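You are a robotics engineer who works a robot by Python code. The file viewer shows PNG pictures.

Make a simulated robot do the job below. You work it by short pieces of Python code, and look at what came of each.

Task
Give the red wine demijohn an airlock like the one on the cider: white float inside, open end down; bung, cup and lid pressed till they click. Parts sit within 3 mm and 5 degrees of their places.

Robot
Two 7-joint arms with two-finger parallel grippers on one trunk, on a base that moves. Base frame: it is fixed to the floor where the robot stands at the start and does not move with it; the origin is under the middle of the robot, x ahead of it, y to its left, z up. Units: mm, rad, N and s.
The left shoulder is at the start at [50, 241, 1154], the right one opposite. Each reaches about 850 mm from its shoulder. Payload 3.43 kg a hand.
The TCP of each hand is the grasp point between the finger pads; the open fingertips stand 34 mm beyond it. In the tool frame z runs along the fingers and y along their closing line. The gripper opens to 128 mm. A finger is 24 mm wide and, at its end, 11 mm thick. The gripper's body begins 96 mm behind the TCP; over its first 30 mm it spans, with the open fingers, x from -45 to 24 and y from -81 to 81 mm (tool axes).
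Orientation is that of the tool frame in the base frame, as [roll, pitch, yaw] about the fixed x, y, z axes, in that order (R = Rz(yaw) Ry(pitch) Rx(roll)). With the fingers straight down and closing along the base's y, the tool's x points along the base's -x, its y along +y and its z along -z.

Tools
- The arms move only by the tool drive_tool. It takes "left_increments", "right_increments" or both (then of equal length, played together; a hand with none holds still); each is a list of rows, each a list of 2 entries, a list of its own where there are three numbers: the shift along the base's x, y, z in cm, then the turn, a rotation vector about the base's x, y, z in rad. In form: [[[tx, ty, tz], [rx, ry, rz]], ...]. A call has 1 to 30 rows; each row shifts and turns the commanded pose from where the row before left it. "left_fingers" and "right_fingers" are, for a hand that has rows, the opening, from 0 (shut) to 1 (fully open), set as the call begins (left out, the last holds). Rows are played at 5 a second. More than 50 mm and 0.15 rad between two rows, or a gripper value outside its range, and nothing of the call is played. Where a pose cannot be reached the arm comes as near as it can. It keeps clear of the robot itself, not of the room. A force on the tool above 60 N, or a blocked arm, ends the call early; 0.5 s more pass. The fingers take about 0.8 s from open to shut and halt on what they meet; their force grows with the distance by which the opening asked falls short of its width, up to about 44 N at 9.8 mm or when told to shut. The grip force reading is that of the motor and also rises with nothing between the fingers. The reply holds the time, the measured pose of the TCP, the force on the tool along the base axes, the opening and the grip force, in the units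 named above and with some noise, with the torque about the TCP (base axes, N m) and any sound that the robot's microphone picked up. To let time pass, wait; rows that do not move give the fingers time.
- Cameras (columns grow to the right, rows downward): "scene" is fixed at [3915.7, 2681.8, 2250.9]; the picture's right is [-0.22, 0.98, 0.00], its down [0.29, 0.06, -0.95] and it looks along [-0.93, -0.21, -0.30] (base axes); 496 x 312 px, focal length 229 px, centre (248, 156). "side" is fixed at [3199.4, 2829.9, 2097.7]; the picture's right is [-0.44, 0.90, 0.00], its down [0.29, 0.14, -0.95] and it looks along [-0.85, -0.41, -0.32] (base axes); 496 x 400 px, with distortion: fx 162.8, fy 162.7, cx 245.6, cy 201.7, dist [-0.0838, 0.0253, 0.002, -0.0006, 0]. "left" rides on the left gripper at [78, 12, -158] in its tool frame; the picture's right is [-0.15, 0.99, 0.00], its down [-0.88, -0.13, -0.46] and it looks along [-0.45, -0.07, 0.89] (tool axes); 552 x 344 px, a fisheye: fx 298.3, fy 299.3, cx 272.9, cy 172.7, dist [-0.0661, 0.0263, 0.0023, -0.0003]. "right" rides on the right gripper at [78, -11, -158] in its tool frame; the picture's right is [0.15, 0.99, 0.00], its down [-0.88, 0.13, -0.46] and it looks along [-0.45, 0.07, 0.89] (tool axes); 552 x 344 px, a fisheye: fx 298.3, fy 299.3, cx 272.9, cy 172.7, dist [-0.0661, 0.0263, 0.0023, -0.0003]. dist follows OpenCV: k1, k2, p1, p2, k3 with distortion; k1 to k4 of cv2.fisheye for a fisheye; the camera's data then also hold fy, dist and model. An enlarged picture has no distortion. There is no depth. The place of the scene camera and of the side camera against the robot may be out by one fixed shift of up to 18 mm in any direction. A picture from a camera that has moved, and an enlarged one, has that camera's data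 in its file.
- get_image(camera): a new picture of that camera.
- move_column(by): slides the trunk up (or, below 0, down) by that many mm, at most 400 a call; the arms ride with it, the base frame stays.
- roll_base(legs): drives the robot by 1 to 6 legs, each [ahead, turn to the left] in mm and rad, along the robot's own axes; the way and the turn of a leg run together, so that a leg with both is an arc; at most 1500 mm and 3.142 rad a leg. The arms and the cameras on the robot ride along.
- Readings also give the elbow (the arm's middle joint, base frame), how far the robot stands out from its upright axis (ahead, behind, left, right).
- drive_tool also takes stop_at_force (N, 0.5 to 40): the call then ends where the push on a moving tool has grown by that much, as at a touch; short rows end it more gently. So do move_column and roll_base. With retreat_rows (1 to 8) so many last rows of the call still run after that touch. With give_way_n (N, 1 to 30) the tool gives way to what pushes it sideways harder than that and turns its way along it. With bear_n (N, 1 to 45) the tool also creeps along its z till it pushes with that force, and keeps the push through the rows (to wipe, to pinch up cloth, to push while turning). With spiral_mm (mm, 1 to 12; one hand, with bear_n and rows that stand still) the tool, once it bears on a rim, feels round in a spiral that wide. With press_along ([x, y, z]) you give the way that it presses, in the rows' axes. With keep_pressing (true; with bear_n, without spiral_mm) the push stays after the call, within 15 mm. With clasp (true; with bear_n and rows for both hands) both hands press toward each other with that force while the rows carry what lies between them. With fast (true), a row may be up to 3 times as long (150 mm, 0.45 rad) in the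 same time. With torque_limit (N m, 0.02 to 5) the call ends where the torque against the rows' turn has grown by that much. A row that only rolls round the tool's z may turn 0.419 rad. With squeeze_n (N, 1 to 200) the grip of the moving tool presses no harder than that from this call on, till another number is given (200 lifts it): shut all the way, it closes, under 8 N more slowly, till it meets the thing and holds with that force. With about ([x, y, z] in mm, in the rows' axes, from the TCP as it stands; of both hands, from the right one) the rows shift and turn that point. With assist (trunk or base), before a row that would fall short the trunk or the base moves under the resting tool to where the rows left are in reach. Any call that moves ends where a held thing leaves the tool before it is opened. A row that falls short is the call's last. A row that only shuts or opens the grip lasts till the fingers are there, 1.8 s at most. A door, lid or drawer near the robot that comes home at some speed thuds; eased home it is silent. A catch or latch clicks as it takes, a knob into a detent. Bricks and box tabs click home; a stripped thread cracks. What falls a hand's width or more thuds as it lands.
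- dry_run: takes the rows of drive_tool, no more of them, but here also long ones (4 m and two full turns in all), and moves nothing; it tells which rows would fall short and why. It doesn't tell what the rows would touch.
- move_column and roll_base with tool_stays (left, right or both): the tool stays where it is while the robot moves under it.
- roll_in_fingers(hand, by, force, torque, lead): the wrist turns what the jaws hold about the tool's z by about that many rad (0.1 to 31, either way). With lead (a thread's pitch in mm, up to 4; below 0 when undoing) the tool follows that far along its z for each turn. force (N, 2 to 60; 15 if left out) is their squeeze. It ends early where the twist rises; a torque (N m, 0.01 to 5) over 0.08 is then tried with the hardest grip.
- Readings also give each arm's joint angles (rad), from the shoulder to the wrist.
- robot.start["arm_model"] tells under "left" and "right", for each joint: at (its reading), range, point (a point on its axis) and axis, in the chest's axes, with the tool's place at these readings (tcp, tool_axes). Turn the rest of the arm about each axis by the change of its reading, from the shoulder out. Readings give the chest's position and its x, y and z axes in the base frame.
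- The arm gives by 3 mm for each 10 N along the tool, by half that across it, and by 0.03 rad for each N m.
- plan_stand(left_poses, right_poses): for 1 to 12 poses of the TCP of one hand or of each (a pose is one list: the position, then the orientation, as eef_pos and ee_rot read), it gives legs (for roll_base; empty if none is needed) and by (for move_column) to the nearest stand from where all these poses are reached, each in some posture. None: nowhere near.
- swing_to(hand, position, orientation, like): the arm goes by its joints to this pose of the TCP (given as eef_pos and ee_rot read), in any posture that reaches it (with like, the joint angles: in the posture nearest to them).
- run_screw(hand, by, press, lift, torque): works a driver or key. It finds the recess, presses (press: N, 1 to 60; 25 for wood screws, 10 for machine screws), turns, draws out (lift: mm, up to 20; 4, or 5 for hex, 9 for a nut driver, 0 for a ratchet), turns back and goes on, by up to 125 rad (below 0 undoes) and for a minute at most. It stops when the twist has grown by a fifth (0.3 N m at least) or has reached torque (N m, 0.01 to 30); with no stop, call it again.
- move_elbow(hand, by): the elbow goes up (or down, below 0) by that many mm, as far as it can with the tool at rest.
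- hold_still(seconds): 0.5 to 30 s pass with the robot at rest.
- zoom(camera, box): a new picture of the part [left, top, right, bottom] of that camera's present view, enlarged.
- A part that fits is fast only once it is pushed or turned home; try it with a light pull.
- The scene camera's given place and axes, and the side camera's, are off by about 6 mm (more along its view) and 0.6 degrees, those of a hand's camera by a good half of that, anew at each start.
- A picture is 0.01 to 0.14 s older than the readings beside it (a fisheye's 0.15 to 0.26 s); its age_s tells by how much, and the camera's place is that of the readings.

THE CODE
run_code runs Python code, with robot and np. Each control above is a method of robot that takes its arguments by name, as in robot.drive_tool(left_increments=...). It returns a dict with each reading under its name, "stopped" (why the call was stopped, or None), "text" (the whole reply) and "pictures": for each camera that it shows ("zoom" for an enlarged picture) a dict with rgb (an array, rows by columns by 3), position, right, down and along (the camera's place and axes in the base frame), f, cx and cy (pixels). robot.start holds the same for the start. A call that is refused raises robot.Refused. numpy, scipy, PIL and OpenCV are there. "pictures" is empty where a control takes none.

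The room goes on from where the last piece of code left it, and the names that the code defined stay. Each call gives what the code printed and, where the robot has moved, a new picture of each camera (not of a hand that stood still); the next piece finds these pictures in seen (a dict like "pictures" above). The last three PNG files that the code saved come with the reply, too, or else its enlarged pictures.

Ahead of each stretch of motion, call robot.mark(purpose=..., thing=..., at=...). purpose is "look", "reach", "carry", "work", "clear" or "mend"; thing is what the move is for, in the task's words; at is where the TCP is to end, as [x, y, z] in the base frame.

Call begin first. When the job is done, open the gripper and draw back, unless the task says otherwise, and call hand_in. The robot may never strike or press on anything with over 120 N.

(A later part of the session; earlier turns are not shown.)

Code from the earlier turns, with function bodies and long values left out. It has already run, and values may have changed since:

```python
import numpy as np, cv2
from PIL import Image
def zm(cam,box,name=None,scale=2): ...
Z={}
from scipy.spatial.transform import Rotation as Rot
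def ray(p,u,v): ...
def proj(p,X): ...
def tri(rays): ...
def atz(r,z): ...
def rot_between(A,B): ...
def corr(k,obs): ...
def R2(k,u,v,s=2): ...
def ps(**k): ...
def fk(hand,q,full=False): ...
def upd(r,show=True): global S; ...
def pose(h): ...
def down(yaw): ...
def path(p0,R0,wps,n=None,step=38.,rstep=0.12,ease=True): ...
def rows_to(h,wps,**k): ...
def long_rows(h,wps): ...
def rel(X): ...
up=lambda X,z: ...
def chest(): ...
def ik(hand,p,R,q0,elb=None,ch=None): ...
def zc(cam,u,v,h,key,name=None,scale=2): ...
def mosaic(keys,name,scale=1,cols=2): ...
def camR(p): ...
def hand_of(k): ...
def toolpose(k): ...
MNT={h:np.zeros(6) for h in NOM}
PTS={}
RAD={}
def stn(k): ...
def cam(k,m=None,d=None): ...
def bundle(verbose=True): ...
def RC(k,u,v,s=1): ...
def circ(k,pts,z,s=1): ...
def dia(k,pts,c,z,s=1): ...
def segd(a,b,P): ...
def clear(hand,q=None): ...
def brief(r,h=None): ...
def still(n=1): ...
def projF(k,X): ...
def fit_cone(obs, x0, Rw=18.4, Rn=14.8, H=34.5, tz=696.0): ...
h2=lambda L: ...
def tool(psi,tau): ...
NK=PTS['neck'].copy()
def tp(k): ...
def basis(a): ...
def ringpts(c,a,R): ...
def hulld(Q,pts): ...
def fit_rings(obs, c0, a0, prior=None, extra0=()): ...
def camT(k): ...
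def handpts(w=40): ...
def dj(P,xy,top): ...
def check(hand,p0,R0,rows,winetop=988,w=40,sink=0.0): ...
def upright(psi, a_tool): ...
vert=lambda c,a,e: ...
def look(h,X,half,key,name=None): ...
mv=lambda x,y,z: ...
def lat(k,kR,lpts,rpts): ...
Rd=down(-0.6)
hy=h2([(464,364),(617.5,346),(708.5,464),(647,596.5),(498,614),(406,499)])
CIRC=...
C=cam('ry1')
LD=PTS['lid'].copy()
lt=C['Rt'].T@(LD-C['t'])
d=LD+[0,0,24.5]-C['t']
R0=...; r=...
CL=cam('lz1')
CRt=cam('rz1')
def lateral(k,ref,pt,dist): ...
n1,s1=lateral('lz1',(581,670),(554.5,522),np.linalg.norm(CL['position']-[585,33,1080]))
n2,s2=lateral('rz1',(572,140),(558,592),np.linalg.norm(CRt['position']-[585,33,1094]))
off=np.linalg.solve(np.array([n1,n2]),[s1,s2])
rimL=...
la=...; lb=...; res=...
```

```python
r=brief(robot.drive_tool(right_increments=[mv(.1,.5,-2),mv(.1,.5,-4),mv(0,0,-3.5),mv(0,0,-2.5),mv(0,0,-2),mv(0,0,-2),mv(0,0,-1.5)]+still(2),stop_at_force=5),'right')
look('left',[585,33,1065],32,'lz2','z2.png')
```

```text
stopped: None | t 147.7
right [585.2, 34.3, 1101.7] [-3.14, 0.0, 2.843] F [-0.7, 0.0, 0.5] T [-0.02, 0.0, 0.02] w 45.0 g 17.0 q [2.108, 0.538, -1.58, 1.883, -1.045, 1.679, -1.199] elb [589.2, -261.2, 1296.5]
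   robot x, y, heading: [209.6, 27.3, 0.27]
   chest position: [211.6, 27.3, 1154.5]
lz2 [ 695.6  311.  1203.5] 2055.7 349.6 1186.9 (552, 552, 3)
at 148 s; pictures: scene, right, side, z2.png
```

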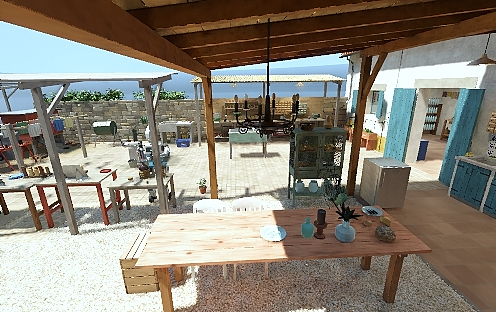

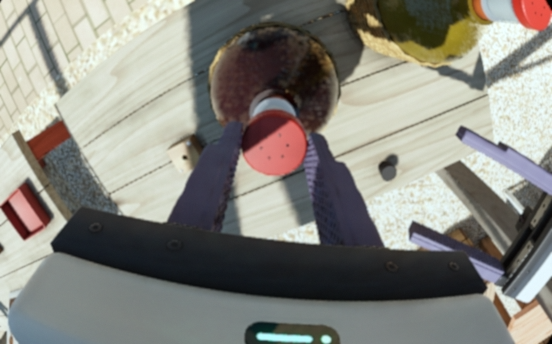

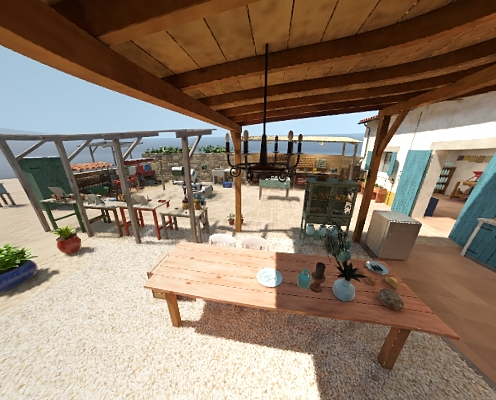

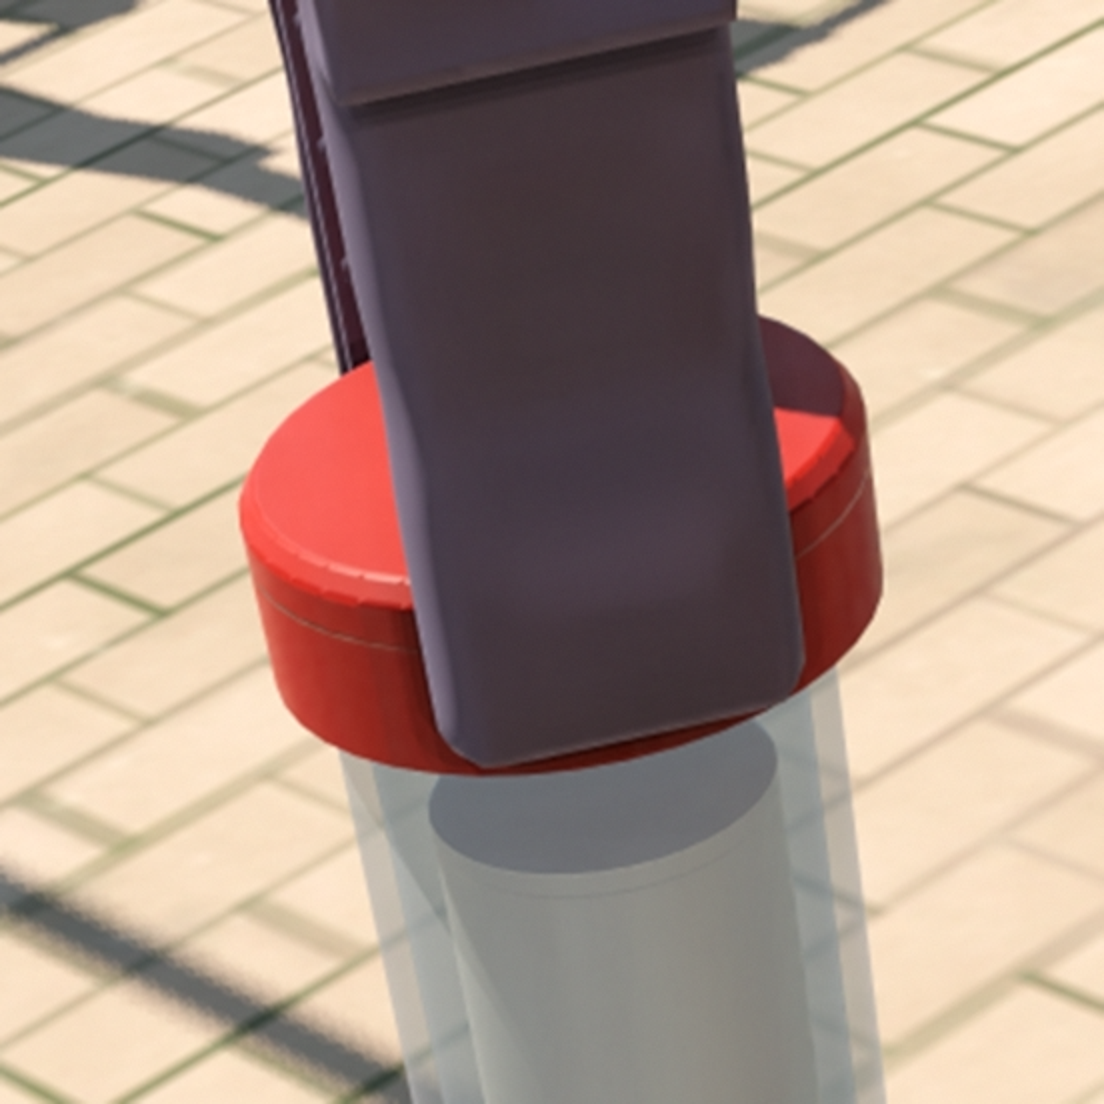

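```python
robot.mark(purpose='clear',thing='lid',at=[585,34,1114])
r=brief(robot.drive_tool(right_increments=still(4)+[mv(-.4,0,6),mv(-.4,0,6)]+still(1),right_fingers=0.44),'right')
look('left',[585,33,1065],32,'lz3','z1.png')
```

```text
stopped: None | t 149.9
right [585.7, 35.6, 1114.2] [-3.14, -0.002, 2.843] F [0.8, -1.2, 0.0] T [0.02, 0.04, 0.0] w 56.7 g 0.1 q [2.124, 0.529, -1.564, 1.855, -1.028, 1.705, -1.206] elb [592.9, -260.5, 1300.1]
   robot x, y, heading: [209.6, 27.3, 0.27]
   chest position: [211.6, 27.3, 1154.5]
lz3 [ 695.7  311.  1203.5] 2055.7 348.7 1186.9 (552, 552, 3)
at 150 s; pictures: scene, right, side, z1.png
```

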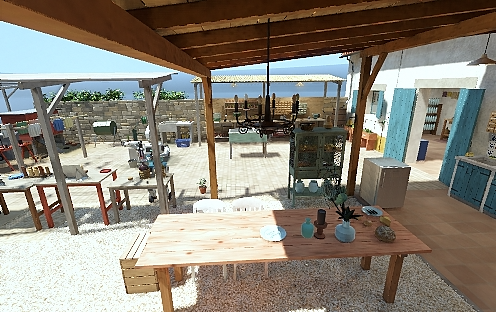

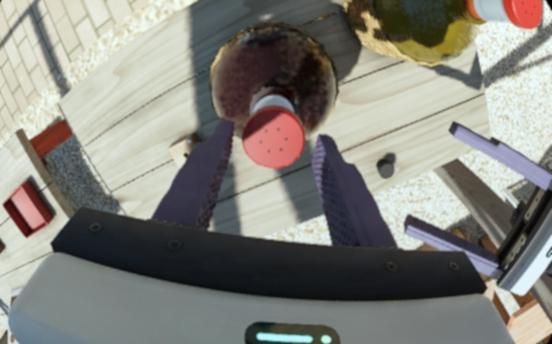

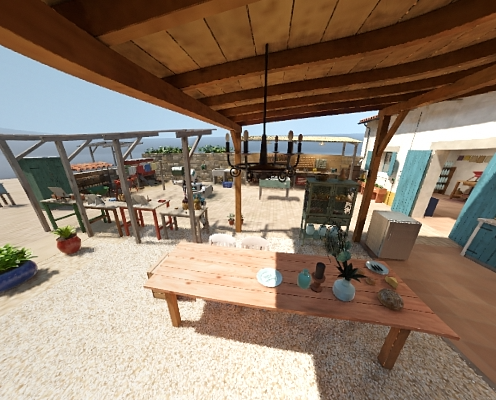

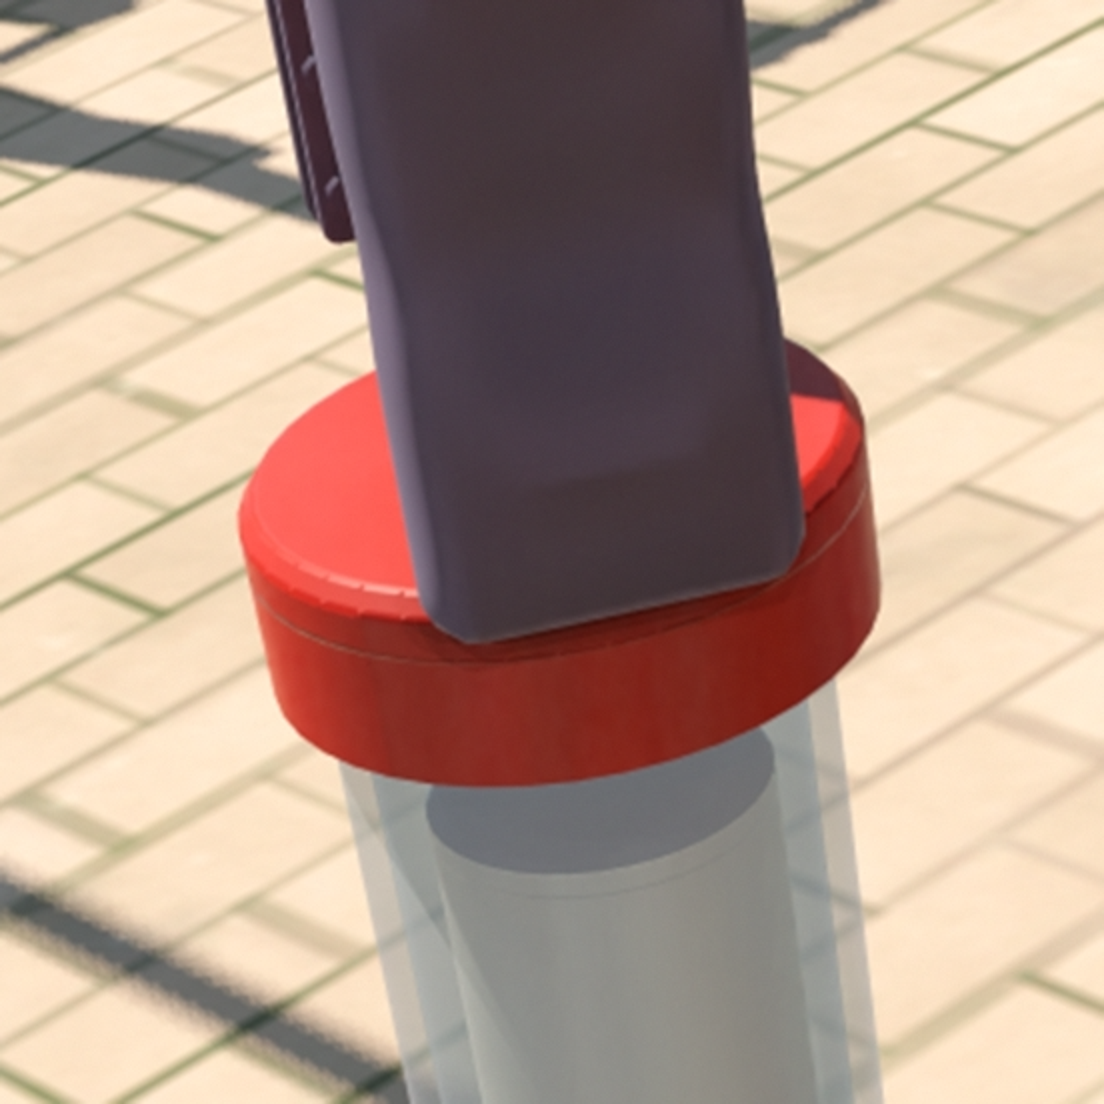

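```python
robot.mark(purpose='work',thing='lid',at=[585,34,1107])
r=brief(robot.drive_tool(right_increments=[mv(-.3,-1,0)]+still(3)+[mv(0,0,-2),mv(0,0,-2)]+[mv(0,0,-.8)]*8+still(2),right_fingers=0.16),'right')
look('left',[585,33,1065],32,'lz4','z1.png')
```

```text
stopped: None | t 153.2
right [585.4, 32.1, 1106.3] [3.139, 0.005, 2.841] F [1.4, -1.2, 8.5] T [-0.02, -0.07, 0.0] w 20.2 g 0.0 q [2.114, 0.541, -1.566, 1.881, -1.042, 1.691, -1.196] elb [589.4, -267.3, 1298.0]
   robot x, y, heading: [209.6, 27.3, 0.27]
   chest position: [211.2, 27.3, 1154.6]
   heard: pop
lz4 [ 695.3  310.9 1203.6] 2055.7 351.0 1185.1 (552, 552, 3)
at 153 s; pictures: scene, right, side, z1.png
```

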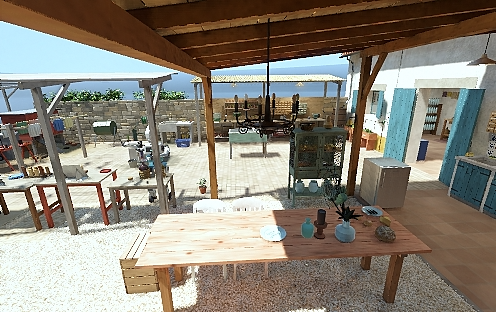

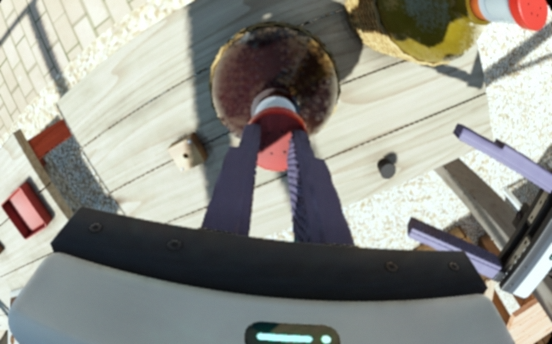

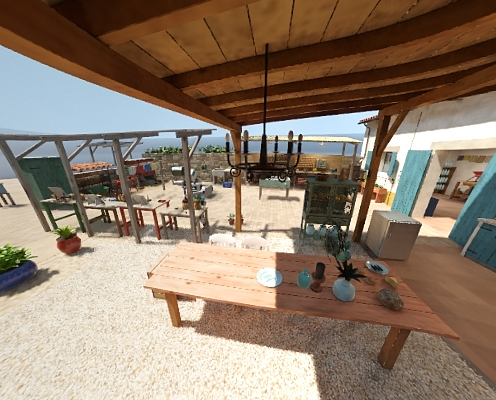

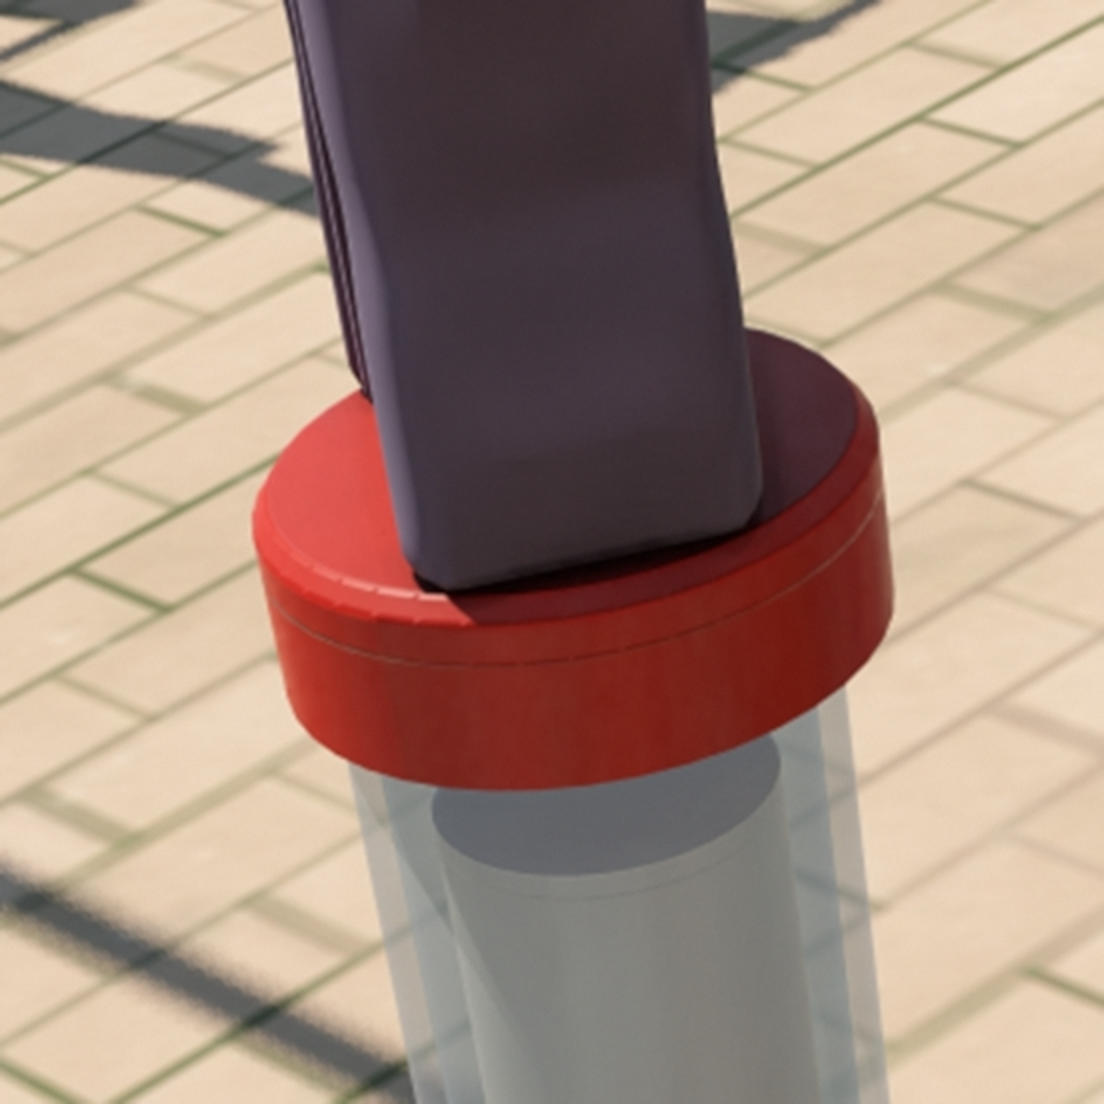

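```python
print(r['text'])
look('left',[585,33,1035],42,'lz5','z1.png')
look('left',[585,33,1003],25,'lz6','z2.png')
look('right',[585,33,1003],25,'rz6','z3.png')
```

```text
time_s: 153.2
left_eef_pos: [657.2, 197.6, 1073.6]
left_ee_rot: [-3.141, -1.197, -1.992]
left_ft_force: [0.0, 0.9, -0.2]
left_mean force: [-0.24, -0.15, -0.11]
left_ft_torque: [0.02, -0.02, -0.03]
left_grip_width: 89.6
left_grasp_force: 0.1
left_joint angles: [1.48, 0.382, -1.337, 0.906, -0.552, 1.784, -1.543]
left_elbow: [451.5, 447.7, 1131.7]
right_eef_pos: [585.4, 32.1, 1106.3]
right_ee_rot: [3.139, 0.005, 2.841]
right_ft_force: [1.4, -1.2, 8.5]
right_mean force: [1.07, -0.76, 9.14]
right_ft_torque: [-0.02, -0.07, 0.0]
right_grip_width: 20.2
right_grasp_force: 0.0
right_joint angles: [2.114, 0.541, -1.566, 1.881, -1.042, 1.691, -1.196]
right_elbow: [589.4, -267.3, 1298.0]
right joints allow a turn about the tool's z of: [4.887, -1.92]
trunk travel left (down, up): [-325.0, 76.0]
robot x, y, heading: [209.6, 27.3, 0.27]
stands out: [670.0, 280.0, 407.0, 439.0]
chest position: [211.2, 27.3, 1154.6]
chest axes: [[0.9634, 0.2679, 0.0004], [-0.2679, 0.9634, 0.0], [-0.0004, -0.0001, 1.0]]
heard: pop
lz5 [ 695.3  310.9 1203.6] 1673.5 311.2 869.6 (552, 552, 3)
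lz6 [ 695.3  310.9 1203.6] 2059.2 288.0 815.6 (552, 552, 3)
rz6 [ 506.4   43.7 1265.6] 2059.2 267.8 667.3 (552, 552, 3)
at 153 s; pictures: z1.png, z2.png, z3.png
```

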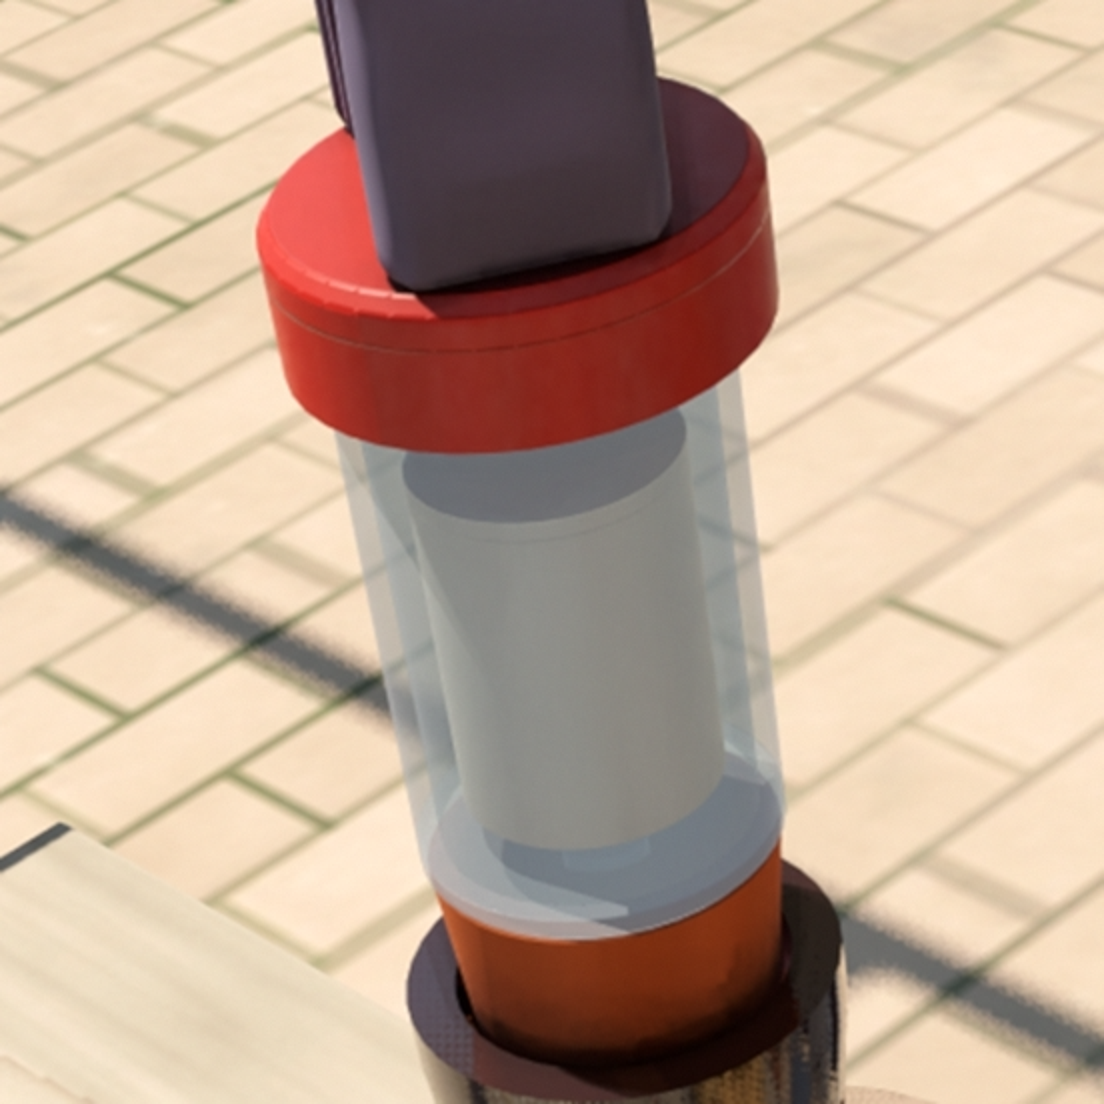

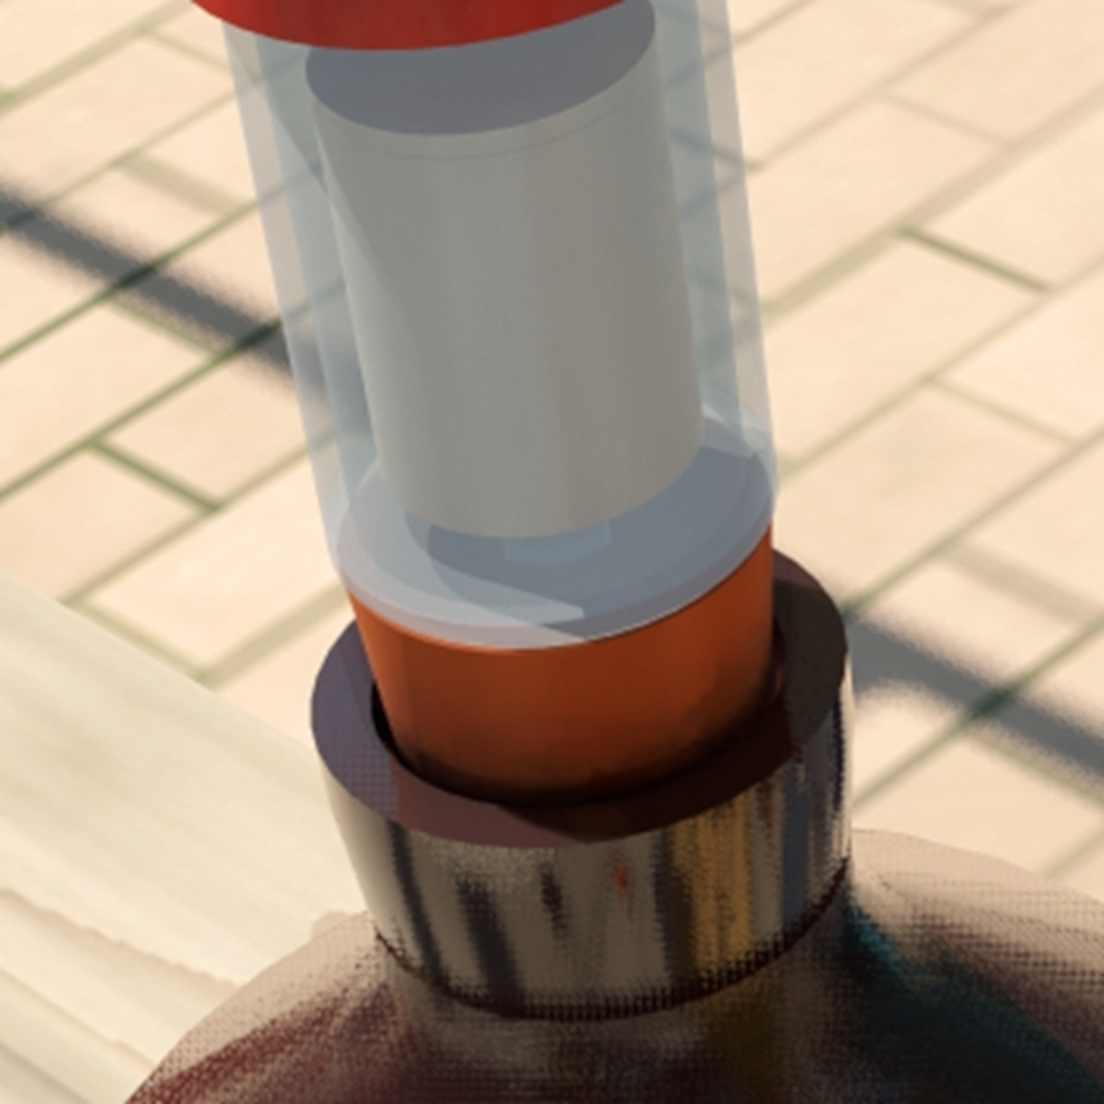

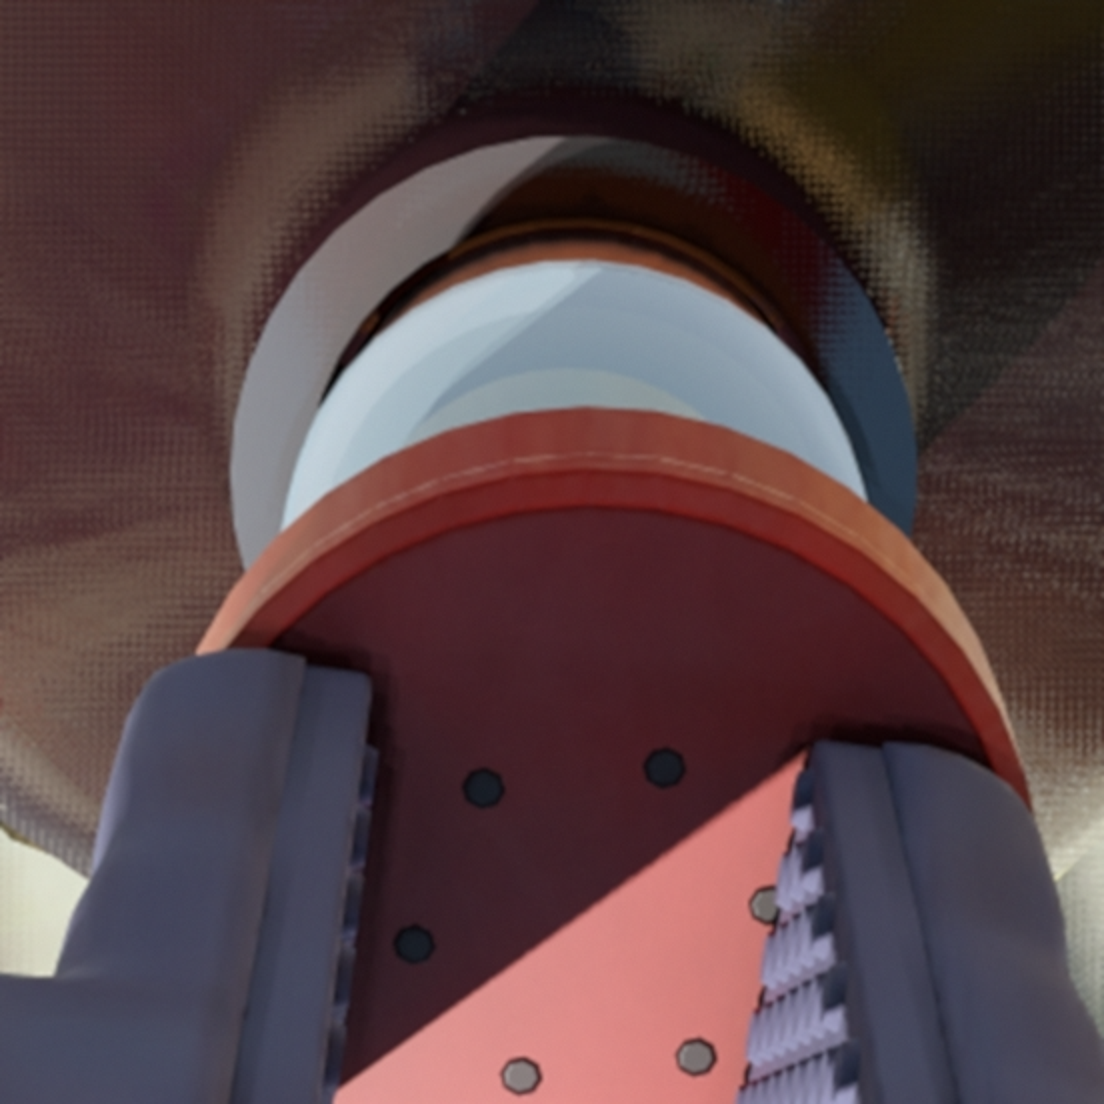

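```python
def warp_to(k,ref,up_=2):
    p,q=Z[k],Z[ref]; s=q['f']/p['f']
    M=np.array([[s*up_,0,(q['cx']-s*p['cx']+.5*s)*up_-.5],[0,s*up_,(q['cy']-s*p['cy']+.5*s)*up_-.5]])
    return cv2.warpAffine(p['rgb'],M,(552*up_,552*up_),flags=cv2.INTER_CUBIC)
A=warp_to('lx3','lx3'); B_=warp_to('lz5','lx3')
def shift(A,B,box,rng=12):
    x0,y0,x1,y1=box
    g=lambda I:cv2.GaussianBlur(I.astype(np.float32),(0,0),1.2)
    a=g(A)[y0:y1,x0:x1]; b=g(B)[y0-rng:y1+rng,x0-rng:x1+rng]
    m=cv2.matchTemplate(b,a,cv2.TM_CCOEFF_NORMED); _,v,_,(i,j)=cv2.minMaxLoc(m)
    def par(l,c,r_): return 0.5*(l-r_)/(l-2*c+r_)
    try: return round(float(i-rng+par(*m[j,i-1:i+2])),1),round(float(j-rng+par(*m[j-1:j+2,i])),1),round(v,3)
    except Exception: return i-rng,j-rng,round(v,3)
for nm,b in dict(bg=(850,560,1050,700),neckL=(395,950,450,1060),neckR=(800,860,860,960),bungL=(440,915,480,960),bungR=(760,840,795,880),cupfront=(480,900,720,950),cupR=(735,560,790,700),cupL=(350,560,410,700),floatbot=(470,790,720,860)).items(): print(nm,shift(A,B_,b))
o=np.dstack([cv2.cvtColor(A,cv2.COLOR_RGB2GRAY),cv2.cvtColor(B_,cv2.COLOR_RGB2GRAY),cv2.cvtColor(B_,cv2.COLOR_RGB2GRAY)])
crop=lambda I:cv2.resize(I[720:1104,380:880],None,fx=2,fy=2,interpolation=cv2.INTER_CUBIC)
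Image.fromarray(np.vstack([crop(A),crop(B_)])).save('z1.png'); Image.fromarray(crop(o)).save('z2.png')
# the cider's lid for reference
C=cam('lm2')
ln,_,_,res,sd=fit_rings([(C,[(0,23.55)],h2([(205,654),(150,675),(123,725),(140,778),(330,893),(410,903),(470,880),(489,835)]))],[482,279,987],[0,0,-1],prior=vert); print('cider neck',ln,res)
lh,_,_,res,sd=fit_rings([(C,[(0,8.98)],h2([(609,331),(699,329),(791,373),(793,421),(696,422),(606,376)]))],[482,279,1071],[0,0,-1],prior=lambda c,a,e:[a[0]/.002,a[1]/.002,(c[0]-ln[0])/.1,(c[1]-ln[1])/.1]); print('cider lid top',lh,lh-ln,res)
C=cam('lz6'); wn,_,_,res,sd=fit_rings([(C,[(0,23.55)],h2([(356,620),(311,705),(340,780),(440,834),(550,846),(690,824),(805,745),(849,650),(825,585),(775,549)]))],NK,[0,0,-1],prior=vert); print('wine neck',wn,res)
C=cam('lz4'); wl,_,_,res,sd=fit_rings([(C,[(0,22.6)],h2([(300,730),(380,774),(510,790),(640,775),(780,727),(860,674),(890,630)]))],[585,33,1058],[0,0,-1],prior=lambda c,a,e:[a[0]/.002,a[1]/.002,(c[1]-wn[1])/.1]); print('wine lid bottom',wl-wn,res)
C=cam('lm2'); cl_,_,_,res,sd=fit_rings([(C,[(0,22.6)],h2([(381,420),(420,485),(500,537),(620,585),(740,602),(820,592)]))],[482,279,1058],[0,0,-1],prior=lambda c,a,e:[a[0]/.002,a[1]/.002,(c[0]-ln[0])/.1,(c[1]-ln[1])/.1]); print('cider lid bottom',cl_-ln,res)
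```

```text
bg (-0.3, -0.6, 0.992)
neckL (-2.3, 2.1, 0.999)
neckR (-2.5, 0.7, 0.999)
bungL (-1.6, 1.7, 0.994)
bungR (-0.3, 3.0, 0.993)
cupfront (0.5, 3.8, 0.999)
cupR (0.5, -0.7, 0.996)
cupL (0.5, -0.7, 0.998)
floatbot (-1.5, 3.8, 0.983)
cider neck [479.91 277.89 987.63] [-0.33 -0.51  0.66  0.66 -2.28  0.48  1.11 -0.48  0.09  0.18]
cider lid top [ 479.9   278.03 1070.8 ] [-0.01  0.14 83.17] [-0.27  0.33  0.82  1.97  0.8  -0.04 -0.13 -0.02 -0.13  1.36]
wine neck [584.79  33.35 989.5 ] [-0.18  0.91 -0.4  -1.18 -0.56  2.56 -0.7  -0.47  0.52 -0.37  0.24 -0.2 ]
wine lid bottom [-0.88  0.02 69.79] [ 2.97 -0.4  -1.23 -1.22 -0.41  1.55  1.89  0.49  0.36  0.21]
cider lid bottom [-0.01  0.13 69.18] [-0.55  0.31 -1.14 -0.01  0.64  2.01  0.12 -0.22 -0.1   1.27]
at 153 s; pictures: z1.png, z2.png
```

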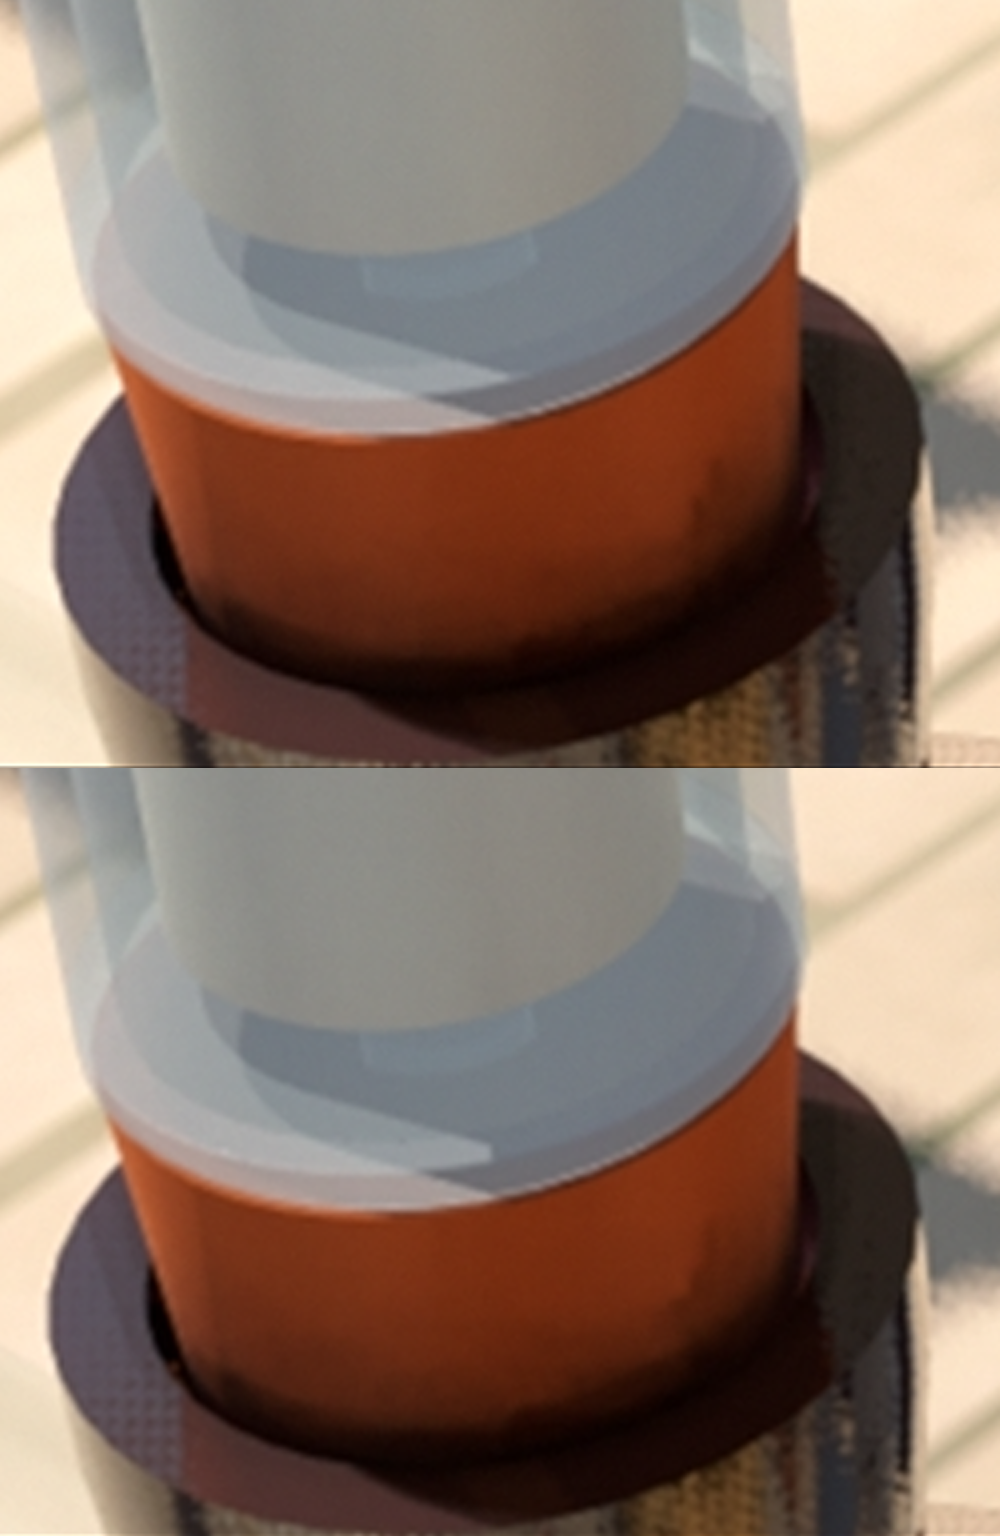

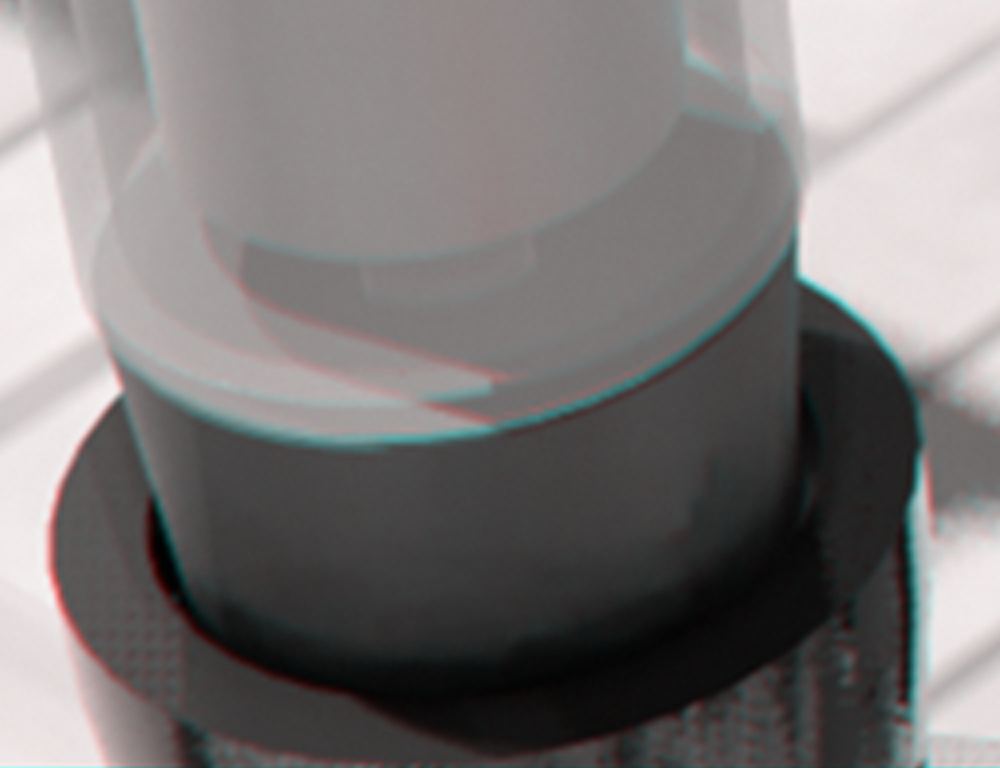

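```python
robot.mark(purpose='mend',thing='lid',at=[585,33,1113])
r=brief(robot.drive_tool(right_increments=[mv(0,0,3),mv(0,0,4),mv(0,0,3.5)]+still(3)),'right')
look('left',[585,33,1035],42,'lz7','z1.png')
B2=warp_to('lz7','lx3')
boxes=dict(bg=(850,560,1050,700),neckL=(395,950,450,1060),neckR=(800,860,860,960),neckF=(560,1070,760,1090),bungL=(440,915,480,960),bungR=(760,840,795,880),cupfront=(480,900,720,950),floatbot=(470,790,720,860))
for nm,b in boxes.items(): print(nm,shift(A,B2,b),shift(B_,B2,b))
print('lid',shift(B_,B2,(270,330,780,460),16))
Image.fromarray(np.vstack([crop(A),crop(B2)])).save('z2.png')
```

```text
stopped: None | t 154.5
right [585.4, 34.1, 1114.4] [-3.138, 0.0, 2.844] F [0.3, 0.4, 0.2] T [-0.03, -0.01, 0.0] w 20.2 g 0.1 q [2.121, 0.532, -1.557, 1.861, -1.03, 1.71, -1.203] elb [588.9, -259.9, 1298.2]
   robot x, y, heading: [209.6, 27.3, 0.27]
   chest position: [211.6, 27.3, 1154.5]
lz7 [ 695.6  311.  1203.7] 1673.5 310.0 869.6 (552, 552, 3)
bg (0.4, -0.3, 0.992) (-0.1, 0.3, 0.998)
neckL (0.6, 1.2, 0.999) (2.9, -0.9, 1.0)
neckR (0.5, 1.2, 0.999) (3.0, -0.2, 0.999)
neckF (0.1, 1.4, 0.997) (2.0, -0.2, 0.997)
bungL (0.2, 2.7, 0.992) (1.8, 1.2, 0.996)
bungR (0.7, 1.4, 0.995) (1.0, -1.6, 0.998)
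cupfront (0.2, 3.9, 0.998) (-0.5, 0.1, 0.999)
floatbot (-1.2, 3.9, 0.997) (0.1, 0.2, 0.983)
lid (-7.4, -1.5, 0.995)
at 155 s; pictures: scene, right, side, z1.png, z2.png
```

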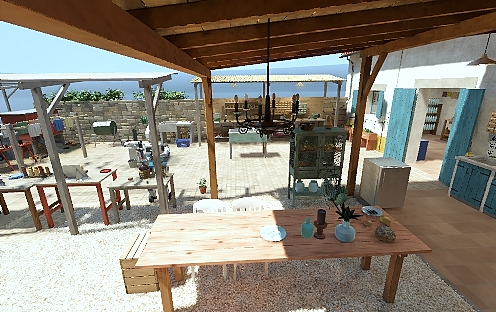

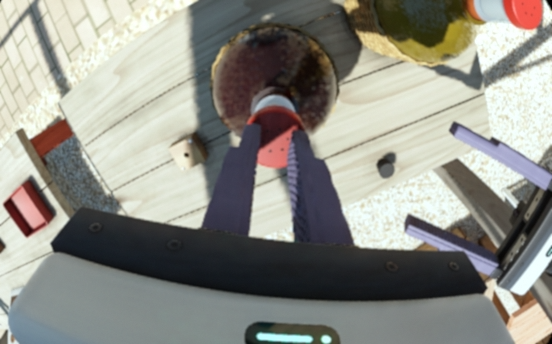

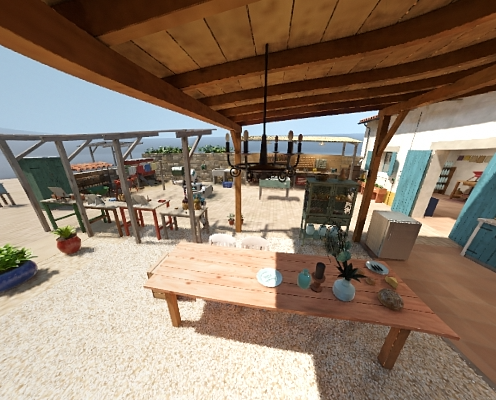

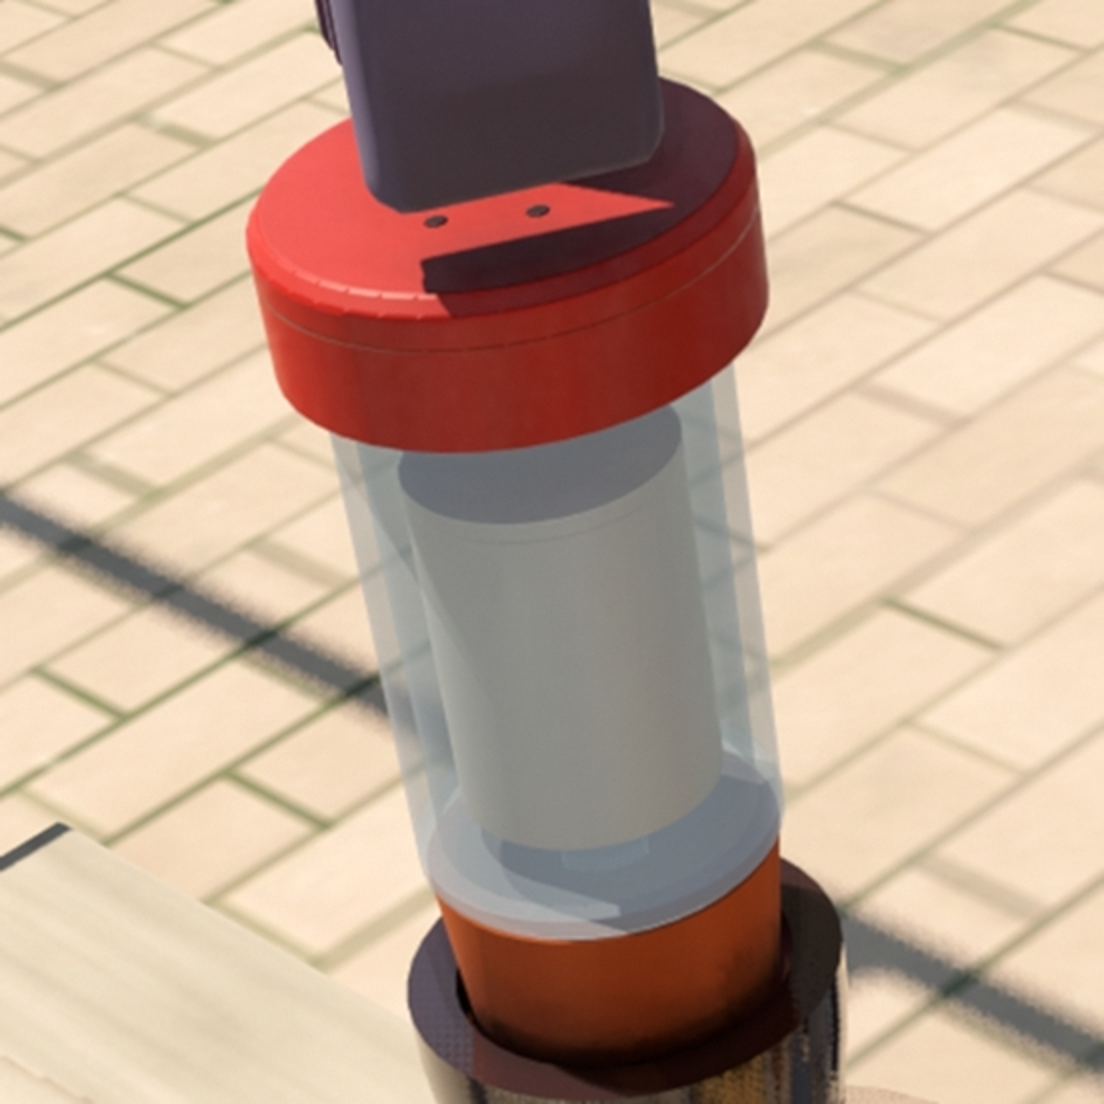

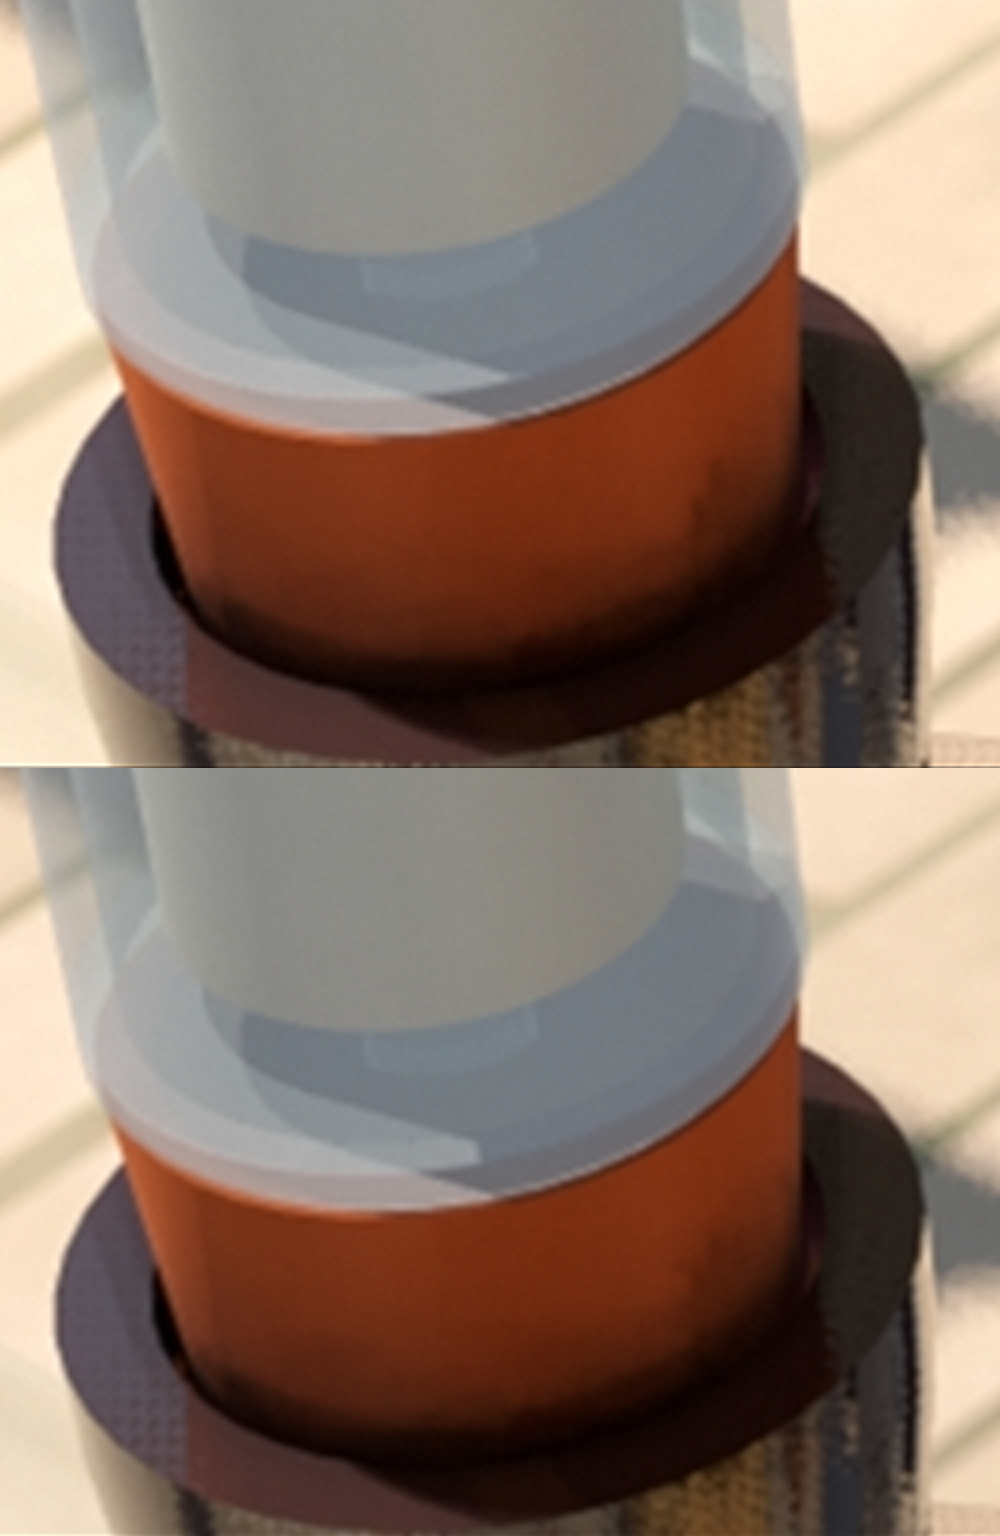

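```python
robot.mark(purpose='work',thing='lid',at=[585,33,1106])
r=brief(robot.drive_tool(right_increments=still(1),right_fingers=0.02,squeeze_n=200),'right')
r=brief(robot.drive_tool(right_increments=[mv(.3,0,-2.5),mv(.3,0,-2.5)]+[mv(0,0,-.8)]*10+still(2)),'right')
look('left',[585,33,1035],42,'lz8','z1.png')
```

```text
stopped: None | t 155.3
right [585.4, 34.1, 1114.5] [-3.138, 0.0, 2.844] F [-0.8, -0.1, 0.1] T [0.01, -0.01, 0.04] w 2.9 g 0.1 q [2.121, 0.532, -1.557, 1.861, -1.03, 1.71, -1.203] elb [588.9, -259.9, 1298.2]
   robot x, y, heading: [209.6, 27.3, 0.27]
   chest position: [211.6, 27.3, 1154.5]
stopped: None | t 158.2
right [584.7, 33.3, 1106.9] [3.14, 0.006, 2.84] F [1.2, -1.3, 12.1] T [-0.09, -0.05, -0.01] w 2.9 g 0.5 q [2.122, 0.538, -1.58, 1.881, -1.038, 1.684, -1.199] elb [587.0, -264.7, 1300.7]
   robot x, y, heading: [209.6, 27.3, 0.27]
   chest position: [211.1, 27.2, 1154.1]
   heard: snap
lz8 [ 693.5  310.6 1203.9] 1678.1 316.2 867.4 (552, 552, 3)
at 158 s; pictures: scene, right, side, z1.png
```

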